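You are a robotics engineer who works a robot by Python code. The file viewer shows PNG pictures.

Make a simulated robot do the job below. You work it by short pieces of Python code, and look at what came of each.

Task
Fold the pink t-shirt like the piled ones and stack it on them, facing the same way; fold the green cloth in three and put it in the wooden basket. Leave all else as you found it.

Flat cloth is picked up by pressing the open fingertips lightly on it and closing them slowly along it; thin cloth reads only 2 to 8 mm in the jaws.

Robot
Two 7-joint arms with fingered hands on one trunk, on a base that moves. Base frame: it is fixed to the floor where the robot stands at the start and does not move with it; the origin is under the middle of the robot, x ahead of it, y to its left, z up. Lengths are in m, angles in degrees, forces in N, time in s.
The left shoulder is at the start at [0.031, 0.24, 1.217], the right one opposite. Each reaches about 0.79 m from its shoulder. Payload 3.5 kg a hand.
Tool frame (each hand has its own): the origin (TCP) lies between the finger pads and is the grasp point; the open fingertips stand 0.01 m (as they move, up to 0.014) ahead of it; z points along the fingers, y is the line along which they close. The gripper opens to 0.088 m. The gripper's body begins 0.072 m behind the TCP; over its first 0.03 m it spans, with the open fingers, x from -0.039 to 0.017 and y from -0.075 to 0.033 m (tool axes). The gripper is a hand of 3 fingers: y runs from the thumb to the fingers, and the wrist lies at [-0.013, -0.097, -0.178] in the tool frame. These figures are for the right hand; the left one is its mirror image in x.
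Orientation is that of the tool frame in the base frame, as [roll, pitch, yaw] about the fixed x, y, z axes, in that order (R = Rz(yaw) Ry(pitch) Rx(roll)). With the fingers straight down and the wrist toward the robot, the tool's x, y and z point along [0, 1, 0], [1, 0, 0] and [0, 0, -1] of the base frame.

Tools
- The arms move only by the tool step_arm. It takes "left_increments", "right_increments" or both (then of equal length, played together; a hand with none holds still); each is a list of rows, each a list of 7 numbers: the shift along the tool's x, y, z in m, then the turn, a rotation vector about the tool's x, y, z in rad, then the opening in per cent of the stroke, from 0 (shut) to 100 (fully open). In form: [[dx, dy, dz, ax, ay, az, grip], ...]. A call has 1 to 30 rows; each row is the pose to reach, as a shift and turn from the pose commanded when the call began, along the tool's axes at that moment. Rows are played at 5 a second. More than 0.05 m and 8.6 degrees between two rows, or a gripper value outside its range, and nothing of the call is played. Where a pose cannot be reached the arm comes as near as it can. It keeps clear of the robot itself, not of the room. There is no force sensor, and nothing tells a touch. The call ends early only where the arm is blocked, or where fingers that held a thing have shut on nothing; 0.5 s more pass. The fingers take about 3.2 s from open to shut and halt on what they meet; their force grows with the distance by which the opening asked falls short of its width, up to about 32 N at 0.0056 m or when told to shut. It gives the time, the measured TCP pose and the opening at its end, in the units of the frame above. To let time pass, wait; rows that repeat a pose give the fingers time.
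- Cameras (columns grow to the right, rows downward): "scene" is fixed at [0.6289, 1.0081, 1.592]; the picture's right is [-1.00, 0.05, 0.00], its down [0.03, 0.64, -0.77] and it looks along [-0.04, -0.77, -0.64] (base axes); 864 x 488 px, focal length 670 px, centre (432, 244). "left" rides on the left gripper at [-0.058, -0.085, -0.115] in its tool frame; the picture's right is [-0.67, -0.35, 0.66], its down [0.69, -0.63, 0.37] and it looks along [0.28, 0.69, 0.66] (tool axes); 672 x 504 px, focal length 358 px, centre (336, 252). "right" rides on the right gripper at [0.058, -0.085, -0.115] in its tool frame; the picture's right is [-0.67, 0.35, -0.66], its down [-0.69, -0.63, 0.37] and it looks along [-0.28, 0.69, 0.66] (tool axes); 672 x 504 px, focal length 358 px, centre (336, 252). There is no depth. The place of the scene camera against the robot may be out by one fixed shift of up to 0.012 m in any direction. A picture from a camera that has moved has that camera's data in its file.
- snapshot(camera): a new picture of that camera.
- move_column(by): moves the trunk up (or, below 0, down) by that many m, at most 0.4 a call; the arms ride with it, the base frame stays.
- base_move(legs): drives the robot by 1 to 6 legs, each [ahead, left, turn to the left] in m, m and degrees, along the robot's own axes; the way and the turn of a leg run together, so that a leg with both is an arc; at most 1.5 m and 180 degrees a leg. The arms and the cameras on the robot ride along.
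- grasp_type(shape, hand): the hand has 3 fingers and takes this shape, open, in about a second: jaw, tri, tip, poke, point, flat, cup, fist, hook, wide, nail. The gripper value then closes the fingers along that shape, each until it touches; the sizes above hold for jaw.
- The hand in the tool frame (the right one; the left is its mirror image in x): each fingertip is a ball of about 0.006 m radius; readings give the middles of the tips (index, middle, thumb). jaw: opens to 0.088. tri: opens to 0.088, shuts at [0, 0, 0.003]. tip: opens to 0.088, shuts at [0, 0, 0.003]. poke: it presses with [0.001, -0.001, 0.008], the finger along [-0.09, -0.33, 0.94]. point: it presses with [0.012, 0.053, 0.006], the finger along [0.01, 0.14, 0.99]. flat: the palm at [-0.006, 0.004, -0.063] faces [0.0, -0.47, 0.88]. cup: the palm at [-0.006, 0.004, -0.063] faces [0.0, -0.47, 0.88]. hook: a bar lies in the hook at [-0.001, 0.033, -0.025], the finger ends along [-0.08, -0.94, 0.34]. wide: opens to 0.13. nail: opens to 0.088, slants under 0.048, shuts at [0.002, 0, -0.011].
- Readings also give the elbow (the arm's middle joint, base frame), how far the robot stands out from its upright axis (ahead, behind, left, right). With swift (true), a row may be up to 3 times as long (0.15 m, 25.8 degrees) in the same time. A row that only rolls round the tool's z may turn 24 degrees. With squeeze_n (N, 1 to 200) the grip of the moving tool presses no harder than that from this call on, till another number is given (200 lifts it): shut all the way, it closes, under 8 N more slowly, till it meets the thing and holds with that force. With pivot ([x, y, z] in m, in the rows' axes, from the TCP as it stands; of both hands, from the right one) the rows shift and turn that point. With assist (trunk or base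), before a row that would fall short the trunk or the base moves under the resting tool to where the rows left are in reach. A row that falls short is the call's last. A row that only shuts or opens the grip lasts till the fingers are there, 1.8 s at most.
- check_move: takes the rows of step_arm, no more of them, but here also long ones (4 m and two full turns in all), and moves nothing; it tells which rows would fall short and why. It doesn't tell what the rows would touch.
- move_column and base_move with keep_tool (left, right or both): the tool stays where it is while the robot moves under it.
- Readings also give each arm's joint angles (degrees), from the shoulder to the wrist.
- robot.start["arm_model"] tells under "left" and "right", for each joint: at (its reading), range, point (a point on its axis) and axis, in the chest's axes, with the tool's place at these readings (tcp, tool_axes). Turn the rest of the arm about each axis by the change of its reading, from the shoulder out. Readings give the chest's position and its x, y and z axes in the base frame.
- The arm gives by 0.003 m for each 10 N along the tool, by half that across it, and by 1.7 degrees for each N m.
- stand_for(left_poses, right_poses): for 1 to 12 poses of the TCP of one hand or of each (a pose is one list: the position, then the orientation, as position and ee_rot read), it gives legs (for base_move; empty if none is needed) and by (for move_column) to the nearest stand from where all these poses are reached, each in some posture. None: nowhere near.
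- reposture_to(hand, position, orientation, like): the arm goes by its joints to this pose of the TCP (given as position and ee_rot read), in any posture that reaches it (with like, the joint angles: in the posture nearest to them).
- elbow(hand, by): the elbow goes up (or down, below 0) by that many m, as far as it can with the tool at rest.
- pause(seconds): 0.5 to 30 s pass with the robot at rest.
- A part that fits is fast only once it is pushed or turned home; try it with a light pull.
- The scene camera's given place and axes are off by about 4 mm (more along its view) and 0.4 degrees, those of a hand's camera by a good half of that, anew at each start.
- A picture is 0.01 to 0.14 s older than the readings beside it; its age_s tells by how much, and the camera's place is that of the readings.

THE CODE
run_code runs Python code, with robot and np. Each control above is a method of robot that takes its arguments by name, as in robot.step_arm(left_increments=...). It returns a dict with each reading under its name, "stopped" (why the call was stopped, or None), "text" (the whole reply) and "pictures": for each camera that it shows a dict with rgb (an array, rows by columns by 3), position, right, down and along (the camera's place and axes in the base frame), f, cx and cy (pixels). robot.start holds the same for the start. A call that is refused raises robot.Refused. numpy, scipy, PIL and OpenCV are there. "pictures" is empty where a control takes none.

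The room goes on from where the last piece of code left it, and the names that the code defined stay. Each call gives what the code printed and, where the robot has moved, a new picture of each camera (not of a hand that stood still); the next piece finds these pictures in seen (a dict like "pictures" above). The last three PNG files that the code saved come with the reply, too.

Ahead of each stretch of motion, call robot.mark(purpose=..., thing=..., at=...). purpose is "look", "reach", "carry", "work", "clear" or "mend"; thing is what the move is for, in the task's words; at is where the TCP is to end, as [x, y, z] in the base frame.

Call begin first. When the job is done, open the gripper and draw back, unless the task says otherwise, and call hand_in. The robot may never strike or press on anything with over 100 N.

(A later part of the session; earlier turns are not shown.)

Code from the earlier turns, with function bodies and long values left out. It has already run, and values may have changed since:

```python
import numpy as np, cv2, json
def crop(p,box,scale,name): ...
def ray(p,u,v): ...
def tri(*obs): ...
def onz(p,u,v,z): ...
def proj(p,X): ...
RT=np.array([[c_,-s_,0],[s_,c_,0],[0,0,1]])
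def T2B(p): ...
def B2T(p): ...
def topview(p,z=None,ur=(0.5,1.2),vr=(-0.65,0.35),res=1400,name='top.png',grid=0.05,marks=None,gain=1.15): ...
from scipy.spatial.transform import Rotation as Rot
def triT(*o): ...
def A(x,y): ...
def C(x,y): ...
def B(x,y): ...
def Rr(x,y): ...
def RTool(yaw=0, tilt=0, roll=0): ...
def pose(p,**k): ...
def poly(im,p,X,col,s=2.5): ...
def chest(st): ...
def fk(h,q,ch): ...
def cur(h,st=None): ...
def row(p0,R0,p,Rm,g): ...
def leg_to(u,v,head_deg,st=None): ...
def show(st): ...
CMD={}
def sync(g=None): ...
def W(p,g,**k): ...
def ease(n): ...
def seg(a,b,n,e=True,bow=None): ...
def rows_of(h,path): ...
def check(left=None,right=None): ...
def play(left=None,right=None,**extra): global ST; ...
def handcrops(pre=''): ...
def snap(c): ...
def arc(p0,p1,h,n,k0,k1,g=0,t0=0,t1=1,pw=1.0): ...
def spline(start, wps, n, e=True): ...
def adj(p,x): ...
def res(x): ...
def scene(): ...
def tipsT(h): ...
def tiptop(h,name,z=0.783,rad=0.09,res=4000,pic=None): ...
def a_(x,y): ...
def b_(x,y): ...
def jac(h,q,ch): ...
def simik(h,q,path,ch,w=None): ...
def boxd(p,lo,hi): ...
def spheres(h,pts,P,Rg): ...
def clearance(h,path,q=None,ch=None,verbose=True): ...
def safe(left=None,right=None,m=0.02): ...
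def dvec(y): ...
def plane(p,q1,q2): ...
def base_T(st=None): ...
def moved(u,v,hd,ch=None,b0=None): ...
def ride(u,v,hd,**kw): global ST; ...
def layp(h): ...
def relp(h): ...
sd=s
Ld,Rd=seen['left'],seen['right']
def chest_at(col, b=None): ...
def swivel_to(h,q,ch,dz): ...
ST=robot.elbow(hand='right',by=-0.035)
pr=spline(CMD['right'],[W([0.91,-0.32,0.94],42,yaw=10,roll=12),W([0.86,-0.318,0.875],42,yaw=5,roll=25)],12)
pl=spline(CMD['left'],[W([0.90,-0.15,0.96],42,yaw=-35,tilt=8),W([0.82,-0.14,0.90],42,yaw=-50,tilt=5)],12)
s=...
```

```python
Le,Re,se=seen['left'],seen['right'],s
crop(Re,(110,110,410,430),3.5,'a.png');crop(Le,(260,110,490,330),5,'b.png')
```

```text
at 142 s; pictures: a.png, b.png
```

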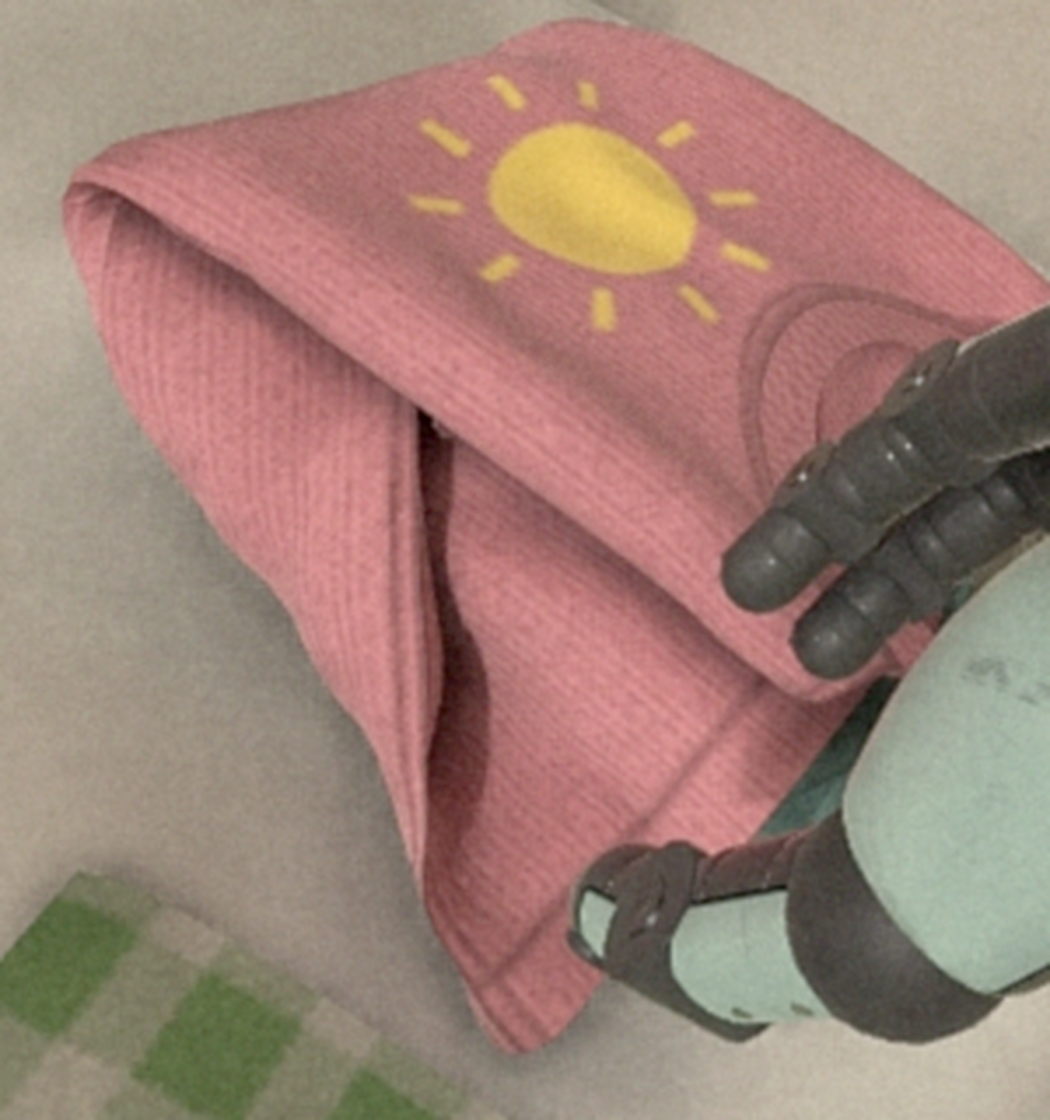

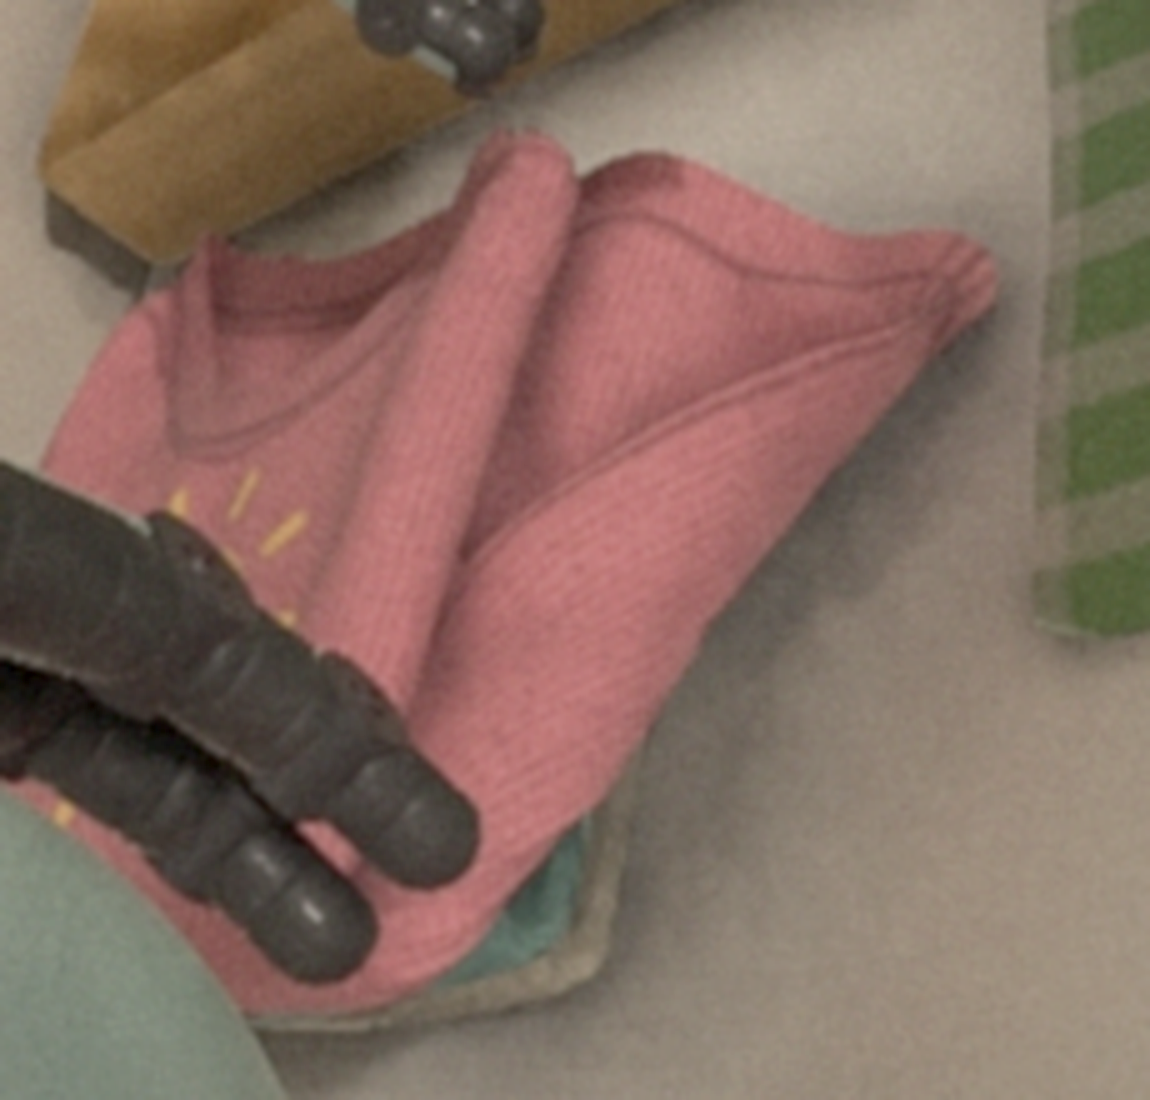

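```python
def r_(x,y): return (Re,110+x/3.5,110+y/3.5)
def l_(x,y): return (Le,260+x/5,110+y/5)
def s_(x,y): return (sd,195+x/11,225+y/11)
print('corner',triT(r_(522,1052),l_(992,255),s_(755,325)))
print('hem line at seam',triT(r_(480,985),l_(945,280)))
print('hem line at shoulder',triT(r_(765,682),l_(575,228),s_(365,238)))
print('seam exit',triT(r_(418,408),l_(465,560),s_(455,500)))
print('shoulder',triT(r_(815,700),l_(560,150),s_(325,160)))
print('near fold corner',triT(r_(70,195),s_(600,775)))
print('neck tip near',triT(l_(497,135),s_(178,157)))
def lineon(p,pts_,u): 
    for q in pts_:
        o,d=ray(*q);o=B2T(o);d=B2T(d);print((o+d*(u-o[2])/d[2]).round(3),end=' ')
print('green corner',triT((Re,134,359),(Le,470,235)))
```

```text
corner (array([ 0.843 , -0.3148,  0.7868]), array([0.0005, 0.0003, 0.0007]))
hem line at seam (array([ 0.8456, -0.3039,  0.7959]), array([0.0003, 0.0003]))
hem line at shoulder (array([ 0.9007, -0.3156,  0.8278]), array([0.0015, 0.0012, 0.0017]))
seam exit (array([ 0.9038, -0.2409,  0.8349]), array([0.0021, 0.0017, 0.0026]))
shoulder (array([ 0.9003, -0.326 ,  0.8356]), array([0.0017, 0.0008, 0.0009]))
near fold corner (array([ 0.9013, -0.1675,  0.8369]), array([0.0022, 0.0022]))
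neck tip near (array([ 0.9218, -0.3413,  0.8338]), array([0.0003, 0.0003]))
green corner (array([ 0.829 , -0.2406,  0.7856]), array([0.0004, 0.0004]))
at 142 s; pictures: none, as the robot has not moved
```

```python
kR=dict(yaw=-8,tilt=10,roll=30);kL=dict(yaw=-22,tilt=6,roll=-27)
def tips_for(h,w):
    sg=1 if h=='right' else -1;y=0.0065+w[2]/100*0.0435
    return [B2T(w[0]+w[1]@np.array(t)).round(4) for t in ([sg*0.005,y,0.003],[-sg*0.009,y,0.003],[0,-y,0.0025])]
gr=W([0.852,-0.307,0.8],32,**kR);gl=W([0.913,-0.288,0.838],38,**kL)
print(tips_for('right',gr),tips_for('left',gl))
pr=spline(CMD['right'],[W([0.848,-0.312,0.83],32,**kR),gr],14)
pl=spline(CMD['left'],[W([0.88,-0.24,0.895],38,yaw=-30,tilt=6,roll=-18),W([0.911,-0.283,0.862],38,**kL),gl],14)
safe(pl,pr)
cl=[W([0.916,-0.288,0.838],0,**kL),W([0.918,-0.277,0.875],0,**kL),W([0.918,-0.277,0.875],0,**kL),W([0.918,-0.277,0.875],0,**kL)]
cr=[W([0.858,-0.308,0.802],0,**kR),W([0.865,-0.33,0.835],0,yaw=-4,tilt=0,roll=33),W([0.91,-0.338,0.845],0,yaw=-4,tilt=-5,roll=35),W([0.95,-0.336,0.839],0,yaw=-4,tilt=-8,roll=35)]
safe(pl+cl,pr+cr)
topview(Re,z=0.784,ur=(0.78,0.92),vr=(-0.38,-0.22),res=5000,name='a.png',grid=0.01,marks=tips_for('right',gr));
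```

```text
[array([ 0.8727, -0.304 ,  0.8034]), array([ 0.8723, -0.3162,  0.7966]), array([ 0.8326, -0.303 ,  0.7943])] [array([ 0.9321, -0.302 ,  0.84  ]), array([ 0.9374, -0.2907,  0.8337]), array([ 0.8916, -0.2806,  0.8334])]
left clear: [(('palm', 'pile'), np.float64(0.075), 13), (('flange', 'pile'), np.float64(0.078), 13), (('elbow', 'table'), np.float64(0.1), 0)] end q [ 61.  -0. -28.  53.  42. -54.  49.] elbow [0.6461 0.0482 0.9743] ikerr 0.0
right clear: [(('forearm', 'table'), np.float64(0.05), 13), (('palm', 'table'), np.float64(0.063), 13), (('flange', 'basket'), np.float64(0.064), 13)] end q [ 25.   5.   5.  93.  50. -71.  25.] elbow [ 0.441  -0.3513  0.8634] ikerr 0.0003
every row is in reach
left clear: [(('palm', 'pile'), np.float64(0.075), 14), (('flange', 'pile'), np.float64(0.078), 14), (('elbow', 'table'), np.float64(0.1), 0)] end q [ 61.   2. -26.  60.  45. -62.  52.] elbow [0.6535 0.058  0.9784] ikerr 0.0001
right clear: [(('forearm', 'table'), np.float64(0.05), 13), (('flange', 'basket'), np.float64(0.06), 14), (('palm', 'basket'), np.float64(0.062), 14)] end q [ 58.  14.  10.  48.  64. -82.  27.] elbow [ 0.584  -0.3868  0.9803] ikerr 0.0003
every row is in reach
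at 142 s; pictures: scene, a.png
```

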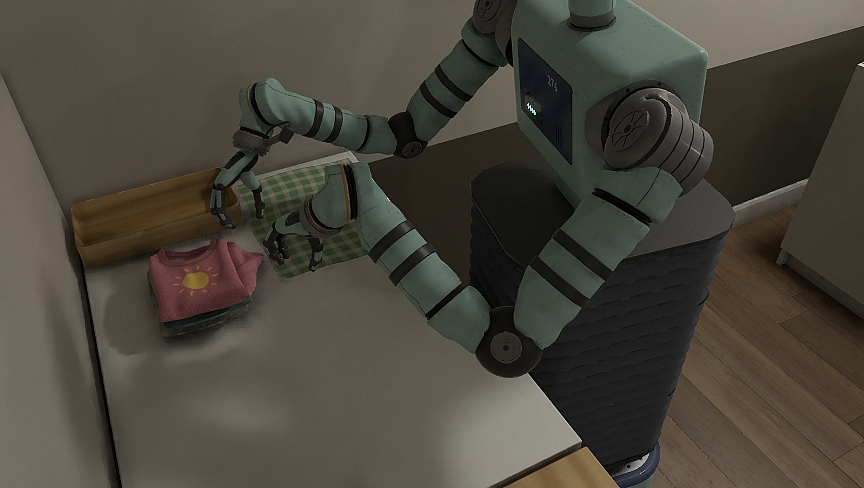

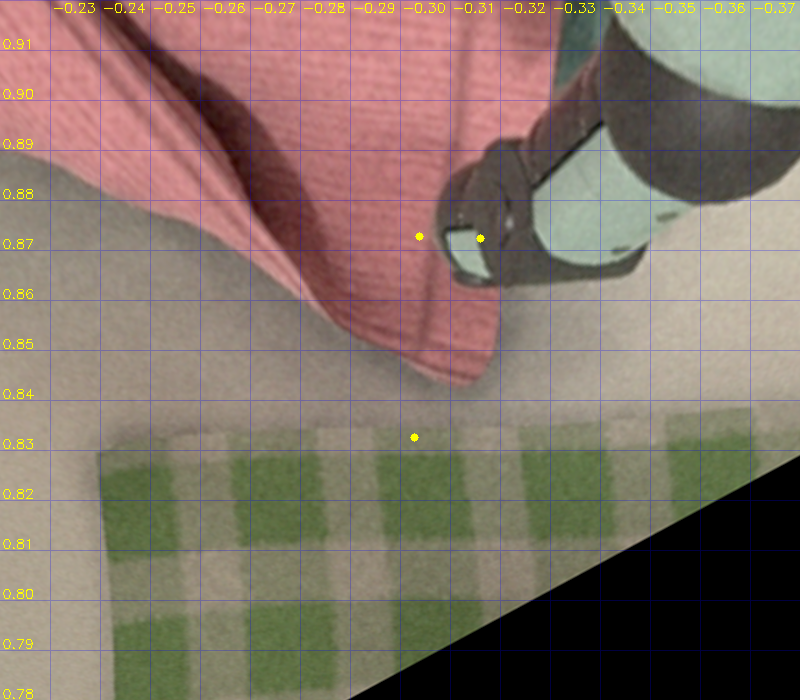

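```python
gr=W([0.854,-0.303,0.799],32,**kR)
pr=spline(CMD['right'],[W([0.849,-0.308,0.83],32,**kR),gr],14)
if safe(pl,pr):
    robot.mark(purpose='mend',thing='pink t-shirt',at=list(gr[0]))
    play(pl,pr);show(ST)
    s=scene();crop(s,(160,190,330,340),6,'a.png')
```

```text
left clear: [(('palm', 'pile'), np.float64(0.075), 13), (('flange', 'pile'), np.float64(0.078), 13), (('elbow', 'table'), np.float64(0.1), 0)] end q [ 61.  -0. -28.  53.  42. -54.  49.] elbow [0.6461 0.0482 0.9743] ikerr 0.0
right clear: [(('forearm', 'table'), np.float64(0.05), 13), (('palm', 'table'), np.float64(0.062), 13), (('flange', 'basket'), np.float64(0.064), 13)] end q [ 25.   5.   5.  92.  50. -71.  26.] elbow [ 0.4423 -0.3498  0.8637] ikerr 0.0003
every row is in reach
left err mm [0.5 0.3 0. ] tips [[-0.0049, 0.0223, 0.0031], [0.0087, 0.0229, 0.003], [0.0005, -0.0248, 0.0018]]
right err mm [-0.6 -1.   0.5] tips [[0.0051, 0.0195, 0.0031], [-0.0092, 0.0191, 0.003], [-0.0003, -0.0198, 0.0018]]
left T [ 0.9135 -0.2877  0.838 ] rot [173.0, 26.6, 89.0] w 0.0348 elbow [0.662  0.0652 0.987 ] q [64.0, 5.2, -40.4, 54.8, 47.4, -50.6, 56.8]
right T [ 0.8534 -0.304   0.7995] rot [168.4, -29.1, 112.1] w 0.0289 elbow [ 0.4374 -0.3853  0.868 ] q [24.8, 12.3, -3.0, 93.4, 50.8, -66.4, 32.4]
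base [ 0.3122 -0.0736] -9.417143631504317 chest [ 0.328  -0.0734  1.1474] t 145.1 stopped None
at 145 s; pictures: scene, right, left, a.png
```

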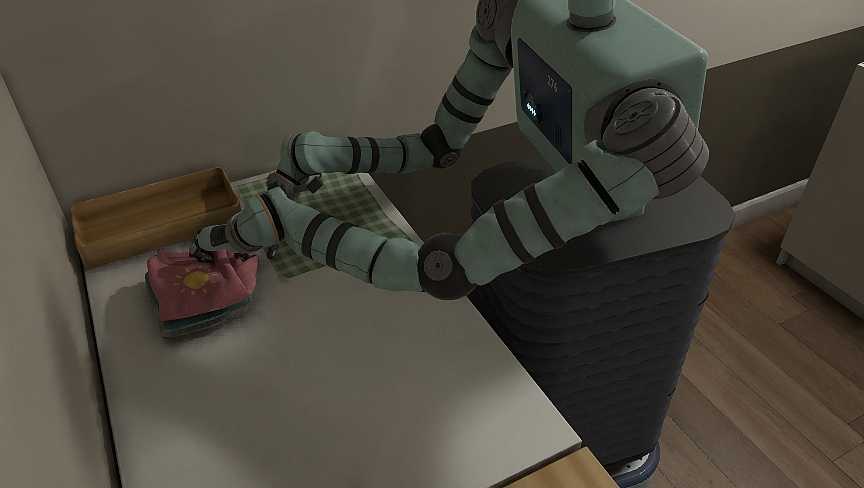

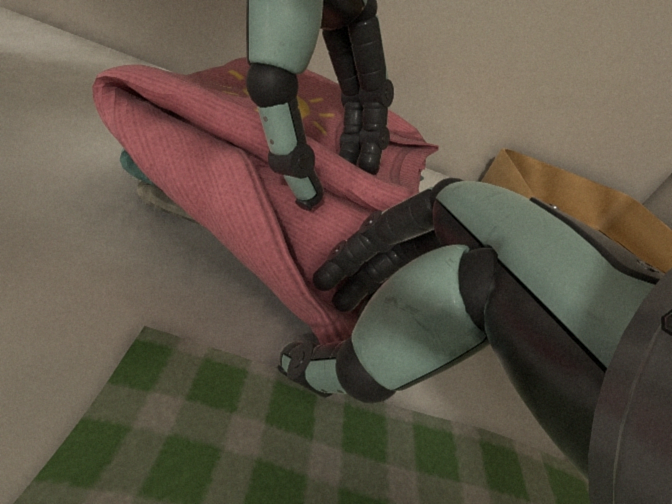

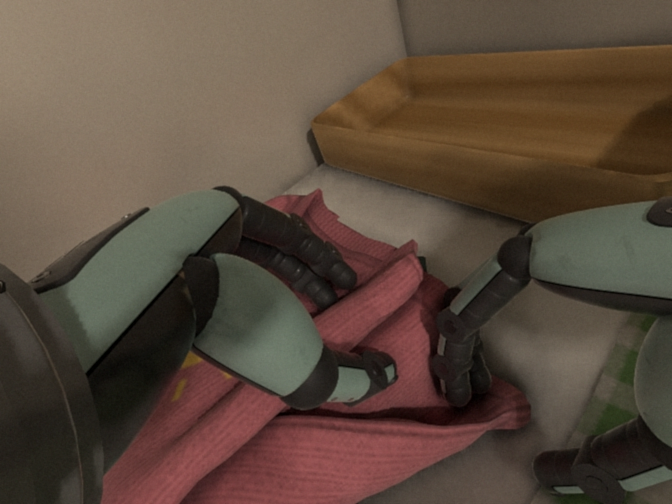

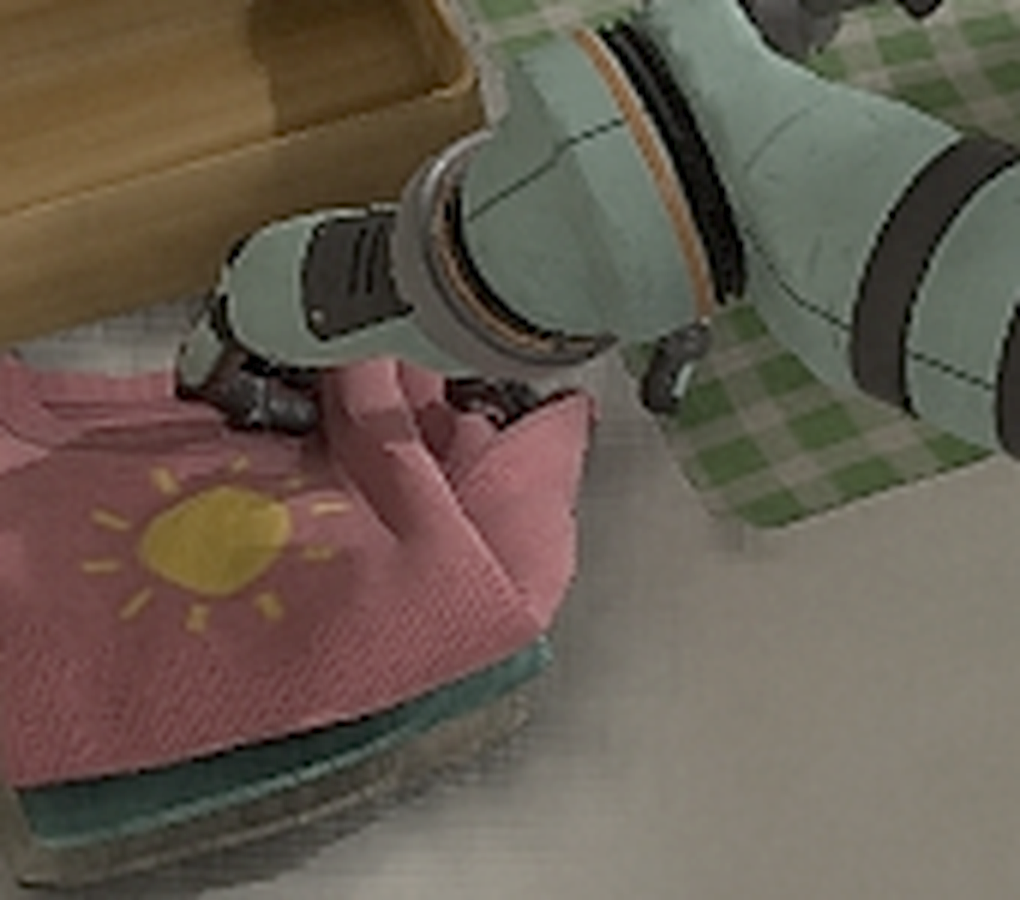

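```python
gr=W([0.863,-0.302,0.800],0,yaw=-8,tilt=8,roll=30);gl=W([0.914,-0.288,0.839],0,**kL)
pl=seg(CMD['left'],gl,9,e=False)+[gl,gl];pr=seg(CMD['right'],gr,9,e=False)+[gr,gr]
play(pl,pr,squeeze_n=13);show(ST)
```

```text
left err mm [ 0.2 -0.3 -0.4] tips [[-0.0055, 0.009, 0.0038], [0.0108, 0.0079, 0.0027], [-0.0021, -0.0057, 0.0008]]
right err mm [-0.3 -1.1  0.1] tips [[0.0054, 0.0106, 0.0027], [-0.009, 0.0004, 0.0038], [-0.0013, -0.0118, 0.0015]]
left T [ 0.9142 -0.2883  0.8386] rot [173.0, 26.6, 89.1] w 0.0074 elbow [0.662  0.0652 0.988 ] q [64.1, 5.2, -40.3, 54.8, 47.4, -50.7, 56.9]
right T [ 0.8627 -0.3031  0.8001] rot [170.2, -29.4, 111.0] w 0.0052 elbow [ 0.4482 -0.3858  0.873 ] q [27.1, 12.2, -2.9, 91.0, 51.2, -67.8, 33.7]
base [ 0.3122 -0.0736] -9.417143631504317 chest [ 0.3287 -0.0735  1.1474] t 147.8 stopped None
at 148 s; pictures: scene, right, left
```

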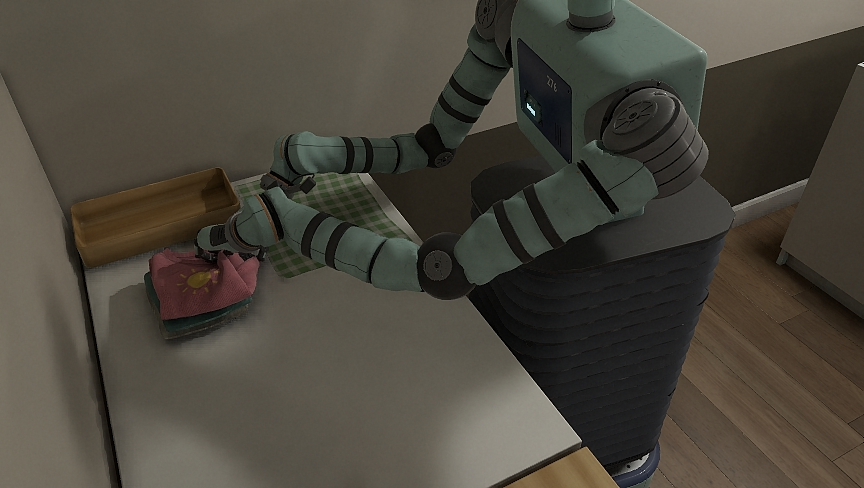

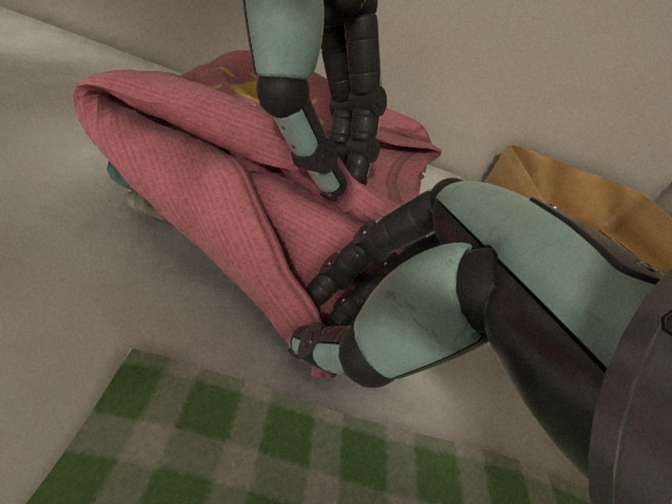

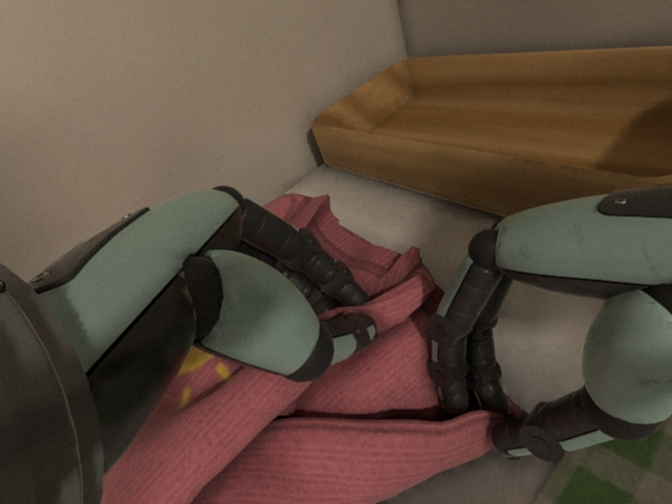

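```python
pl=spline(CMD['left'],[W([0.919,-0.272,0.88],0,**kL)],9)
pr=spline(CMD['right'],[W([0.858,-0.312,0.822],0,yaw=-7,tilt=3,roll=32),W([0.872,-0.322,0.845],0,yaw=-6,tilt=-3,roll=34)],9)
if safe(pl,pr):
    play(pl,pr);show(ST)
    s=scene();crop(s,(130,190,330,350),5,'a.png')
```

```text
left clear: [(('palm', 'pile'), np.float64(0.079), 0), (('flange', 'pile'), np.float64(0.082), 0), (('wrist', 'pile'), np.float64(0.112), 0)] end q [ 65.   9. -38.  62.  52. -58.  59.] elbow [0.674  0.0814 0.9952] ikerr 0.0002
right clear: [(('forearm', 'table'), np.float64(0.058), 0), (('flange', 'basket'), np.float64(0.06), 0), (('palm', 'basket'), np.float64(0.062), 0)] end q [ 37.  17.   0.  85.  68. -87.  45.] elbow [ 0.4972 -0.4121  0.9056] ikerr 0.0003
every row is in reach
left err mm [ 0.3 -0.3 -0.8] tips [[-0.0055, 0.009, 0.0038], [0.0081, 0.0072, 0.0026], [-0.0021, -0.0057, 0.0008]]
right err mm [-0.3 -1.   0.6] tips [[0.0051, 0.0072, 0.0026], [-0.0083, 0.0029, 0.0041], [0.0006, -0.0043, 0.0014]]
left T [ 0.9193 -0.2723  0.8792] rot [173.1, 26.6, 89.2] w 0.0059 elbow [0.6711 0.083  0.994 ] q [64.5, 9.0, -37.9, 62.8, 51.1, -59.1, 59.9]
right T [ 0.8717 -0.323   0.8456] rot [-176.6, -33.7, 106.1] w 0.003 elbow [ 0.4937 -0.4139  0.906 ] q [36.8, 17.9, -0.1, 86.3, 67.5, -86.7, 45.7]
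base [ 0.3122 -0.0736] -9.417143631504317 chest [ 0.3291 -0.0735  1.1474] t 150.4 stopped None
at 150 s; pictures: scene, right, left, a.png
```

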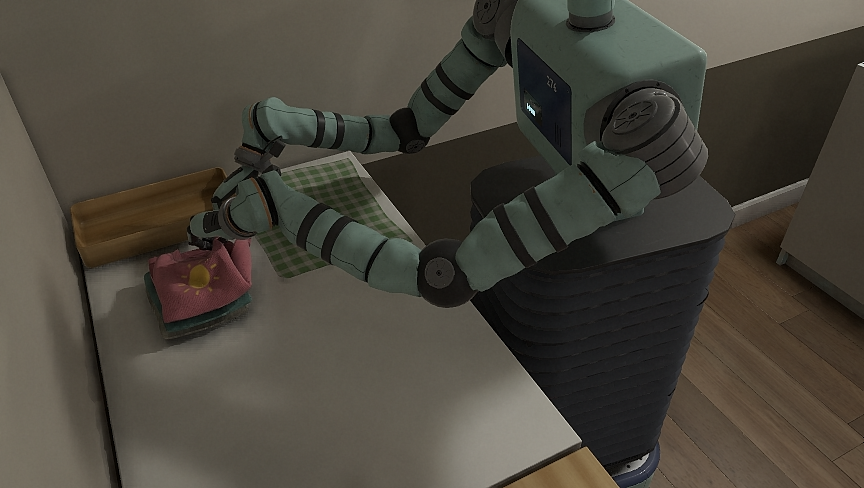

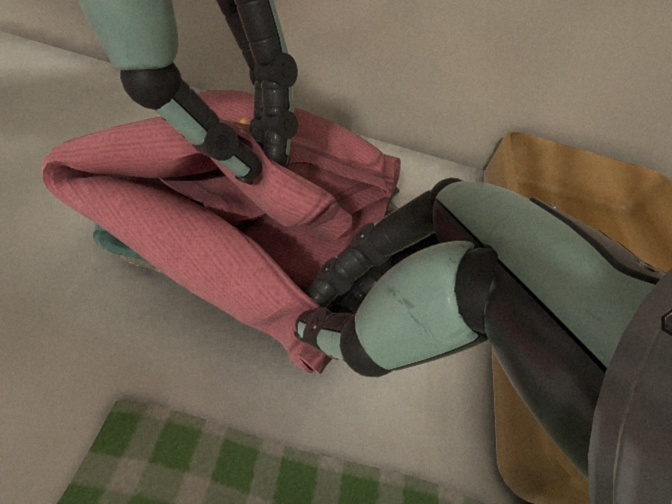

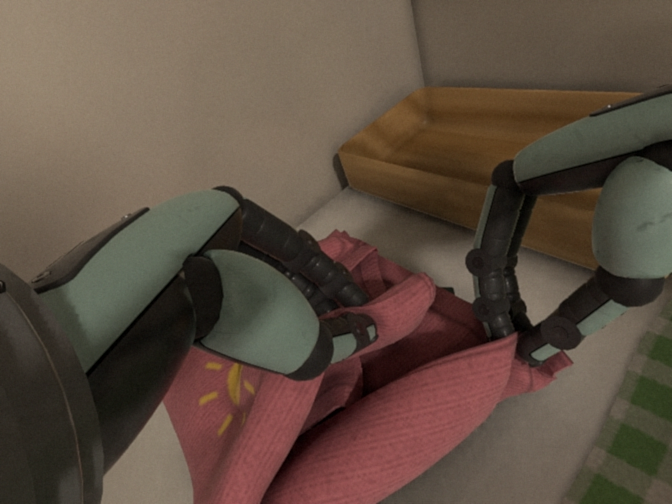

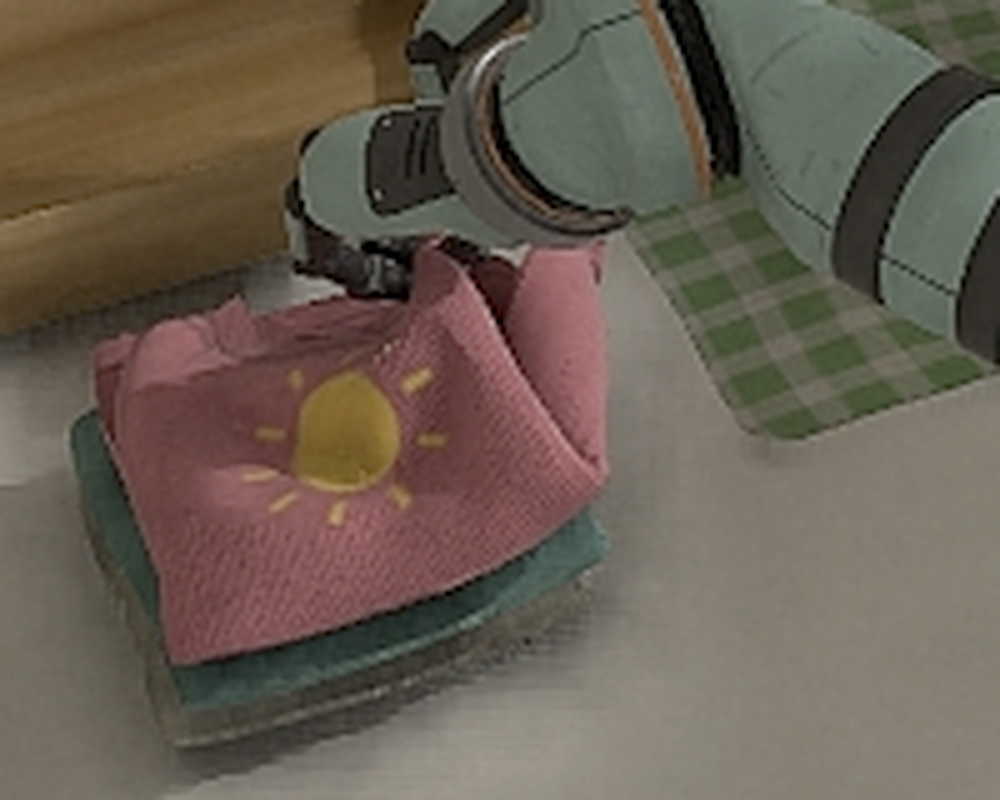

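```python
pr=spline(CMD['right'],[W([0.905,-0.332,0.848],0,yaw=-6,tilt=-6,roll=35),W([0.945,-0.331,0.842],0,yaw=-6,tilt=-9,roll=35)],10)
if safe(None,pr):
    play(None,pr);show(ST)
    s=scene();crop(s,(130,190,330,350),5,'a.png');a=snap('left');crop(a,(200,150,600,504),2.6,'b.png')
```

```text
right clear: [(('palm', 'basket'), np.float64(0.068), 9), (('flange', 'basket'), np.float64(0.07), 9), (('elbow', 'table'), np.float64(0.08), 0)] end q [ 56.  18.   1.  53.  69. -81.  35.] elbow [ 0.575  -0.4021  0.9731] ikerr 0.0003
every row is in reach
right err mm [-0.  -1.3  0. ] tips [[0.0051, 0.0072, 0.0026], [-0.0083, 0.0029, 0.0041], [0.0006, -0.0043, 0.0014]]
left T [ 0.9193 -0.2724  0.879 ] rot [173.1, 26.6, 89.2] w 0.0059 elbow [0.6711 0.083  0.993 ] q [64.4, 9.0, -37.9, 62.9, 51.0, -59.1, 60.0]
right T [ 0.945  -0.3323  0.842 ] rot [-169.7, -34.5, 102.4] w 0.003 elbow [ 0.5707 -0.4036  0.971 ] q [54.8, 17.9, 0.3, 54.6, 69.2, -81.1, 35.9]
base [ 0.3122 -0.0736] -9.417143631504317 chest [ 0.3295 -0.0735  1.1473] t 152.7 stopped None
at 153 s; pictures: scene, right, a.png, b.png
```

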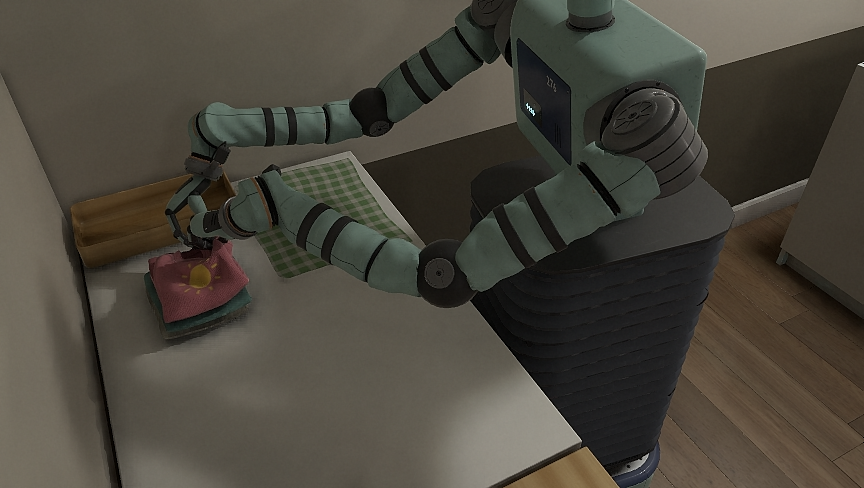

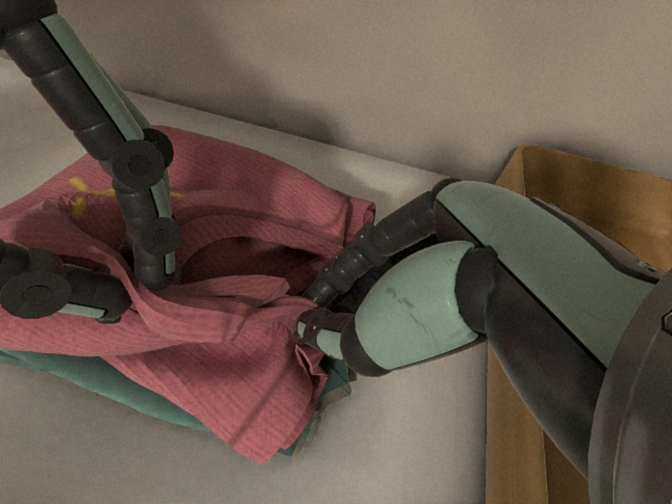

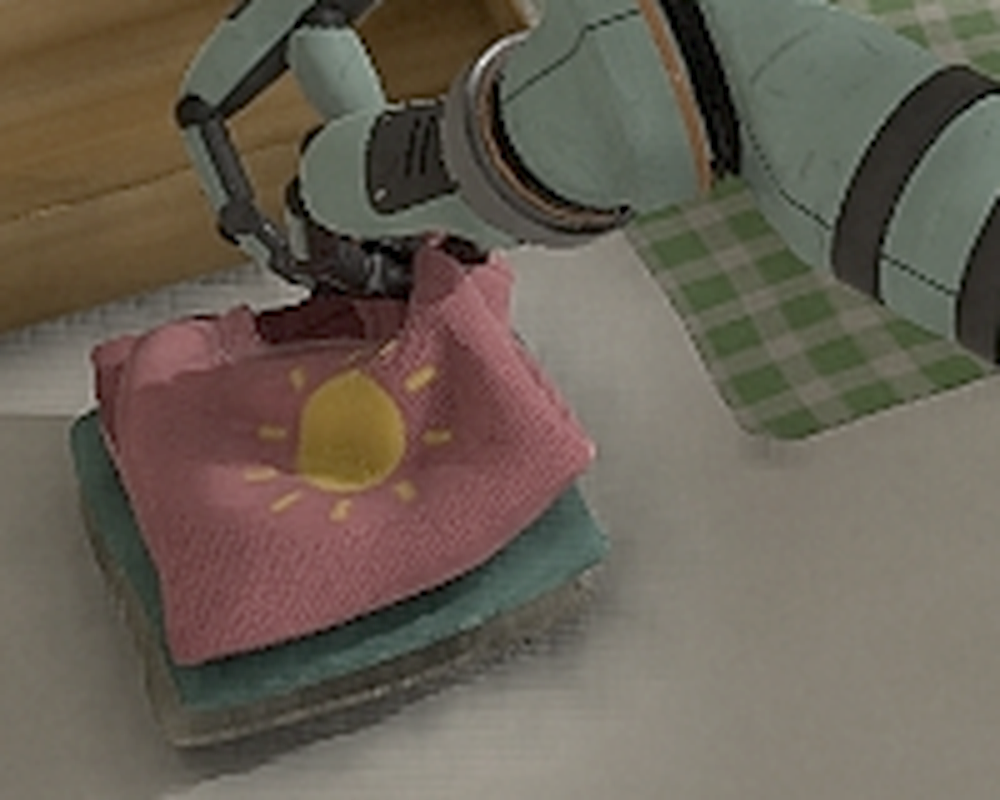

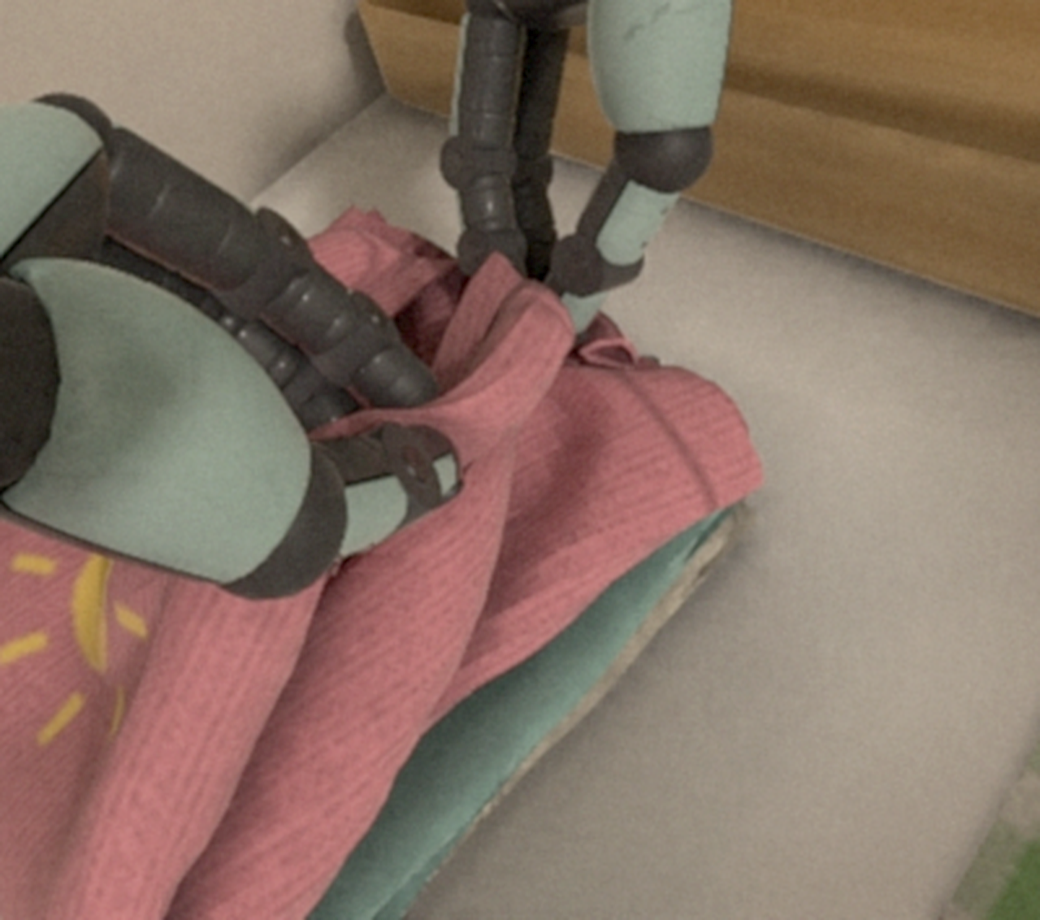

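```python
kk=dict(yaw=-6,tilt=-9,roll=35)
pr=seg(CMD['right'],W([0.953,-0.332,0.840],20,**kk),5,e=False)
pr+=spline(pr[-1],[W([0.962,-0.345,0.840],22,**kk),W([0.96,-0.372,0.846],24,yaw=-6,tilt=-5,roll=32),W([0.93,-0.385,0.89],28,yaw=-2,tilt=0,roll=22)],14)
pl=[CMD['left']]*10+spline(CMD['left'],[W([0.912,-0.283,0.862],0,**kL),W([0.907,-0.291,0.843],0,yaw=-22,tilt=10,roll=-25)],9)
if safe(pl,pr):
    play(pl,pr);show(ST)
    s=scene();crop(s,(130,190,330,350),5,'a.png')
```

```text
left clear: [(('palm', 'pile'), np.float64(0.079), 18), (('flange', 'pile'), np.float64(0.082), 18), (('palm', 'table'), np.float64(0.111), 18)] end q [ 62.   5. -41.  59.  40. -51.  61.] elbow [0.6588 0.0689 0.9773] ikerr 0.0002
right clear: [(('palm', 'basket'), np.float64(0.064), 7), (('wrist', 'wallR'), np.float64(0.066), 11), (('flange', 'basket'), np.float64(0.067), 7)] end q [ 52.  24.  -1.  69.  68. -87.  34.] elbow [ 0.5557 -0.4375  0.969 ] ikerr 0.0003
every row is in reach
left err mm [0.4 0.3 0.2] tips [[-0.0055, 0.009, 0.0038], [0.0081, 0.0072, 0.0026], [-0.0021, -0.0057, 0.0008]]
right err mm [-0.5 -1.1  0. ] tips [[0.0049, 0.018, 0.0037], [-0.0094, 0.0173, 0.0027], [0.0, -0.0192, 0.0025]]
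left T [ 0.9074 -0.2907  0.8432] rot [168.9, 24.4, 87.8] w 0.0059 elbow [0.6555 0.0703 0.977 ] q [61.5, 5.3, -40.8, 60.3, 39.4, -51.7, 61.5]
right T [ 0.9295 -0.3861  0.89  ] rot [179.9, -21.8, 112.0] w 0.0252 elbow [ 0.5519 -0.4379  0.969 ] q [51.4, 24.5, -0.9, 69.8, 68.3, -87.7, 34.3]
base [ 0.3122 -0.0736] -9.417143631504317 chest [ 0.329  -0.0736  1.1474] t 160.6 stopped None
at 161 s; pictures: scene, right, left, a.png
```

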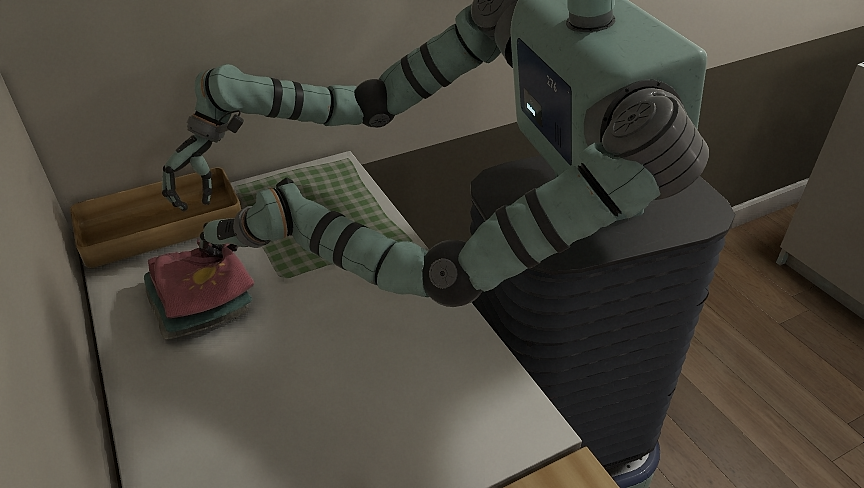

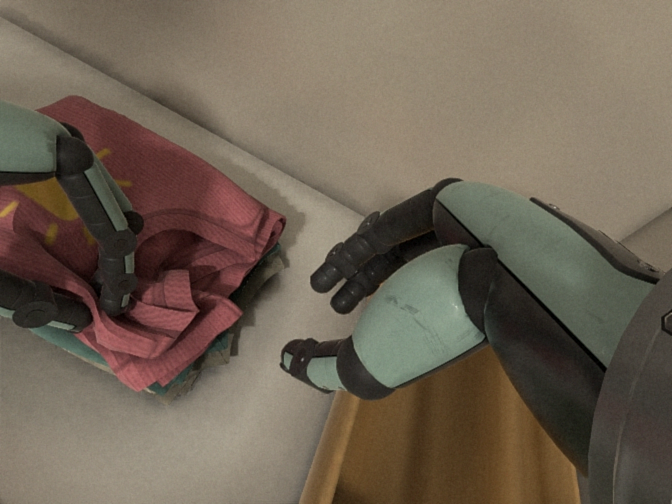

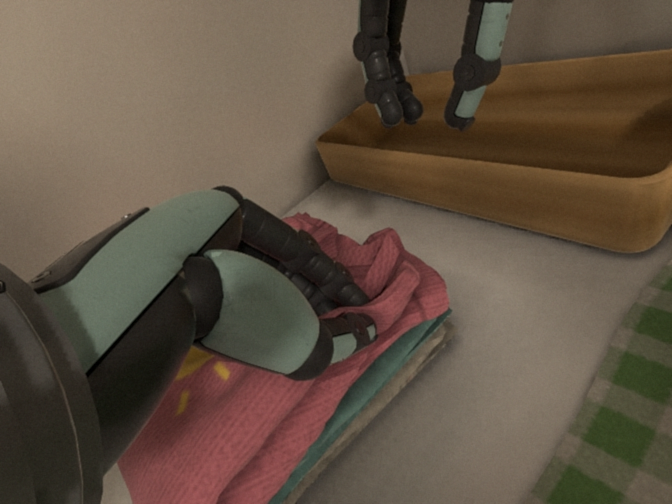

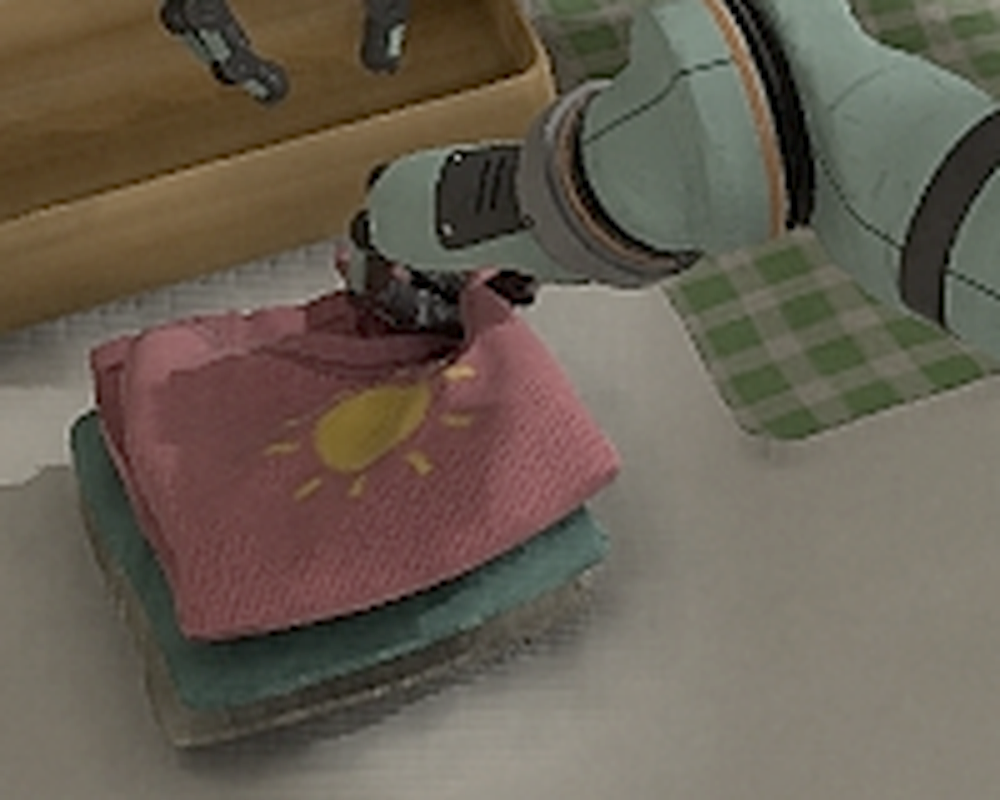

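```python
robot.mark(purpose='clear',thing='pink t-shirt',at=list(T2B([0.85,-0.17,0.92])))
pl=seg(CMD['left'],W([0.899,-0.291,0.846],22,yaw=-22,tilt=4,roll=-24),5,e=False)
pl+=spline(pl[-1],[W([0.885,-0.289,0.852],25,yaw=-22,tilt=0,roll=-22),W([0.872,-0.27,0.885],30,yaw=-28,roll=-14),W([0.85,-0.17,0.92],32,yaw=-45,tilt=3)],13)
if safe(pl):
    play(pl);show(ST)
    s=scene();crop(s,(130,210,290,350),7,'a.png');topview(s,z=0.835,ur=(0.8,1.1),vr=(-0.42,-0.1),res=2500,name='b.png',grid=0.02);b=snap('right');crop(b,(0,70,320,420),3.2,'c.png')
```

```text
left clear: [(('palm', 'pile'), np.float64(0.081), 0), (('flange', 'pile'), np.float64(0.085), 0), (('palm', 'table'), np.float64(0.114), 0)] end q [ 60.  24. -39.  96.  65. -93.  53.] elbow [0.6809 0.1623 0.9912] ikerr 0.0003
every row is in reach
left err mm [-0.3 -0.2 -0.2] tips [[-0.0049, 0.019, 0.0031], [0.009, 0.0187, 0.0029], [-0.0005, -0.02, 0.0016]]
left T [ 0.8497 -0.1702  0.9198] rot [176.7, -0.3, 69.4] w 0.0281 elbow [0.688  0.1741 1.01  ] q [62.8, 27.1, -44.6, 97.1, 66.4, -89.5, 56.6]
right T [ 0.9298 -0.3857  0.8901] rot [179.9, -21.9, 112.1] w 0.0252 elbow [ 0.5519 -0.4379  0.97  ] q [51.4, 24.5, -0.9, 69.6, 68.3, -87.5, 34.1]
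base [ 0.3122 -0.0736] -9.417143631504317 chest [ 0.3289 -0.0732  1.1481] t 164.7 stopped None
at 165 s; pictures: scene, left, a.png, b.png, c.png
```

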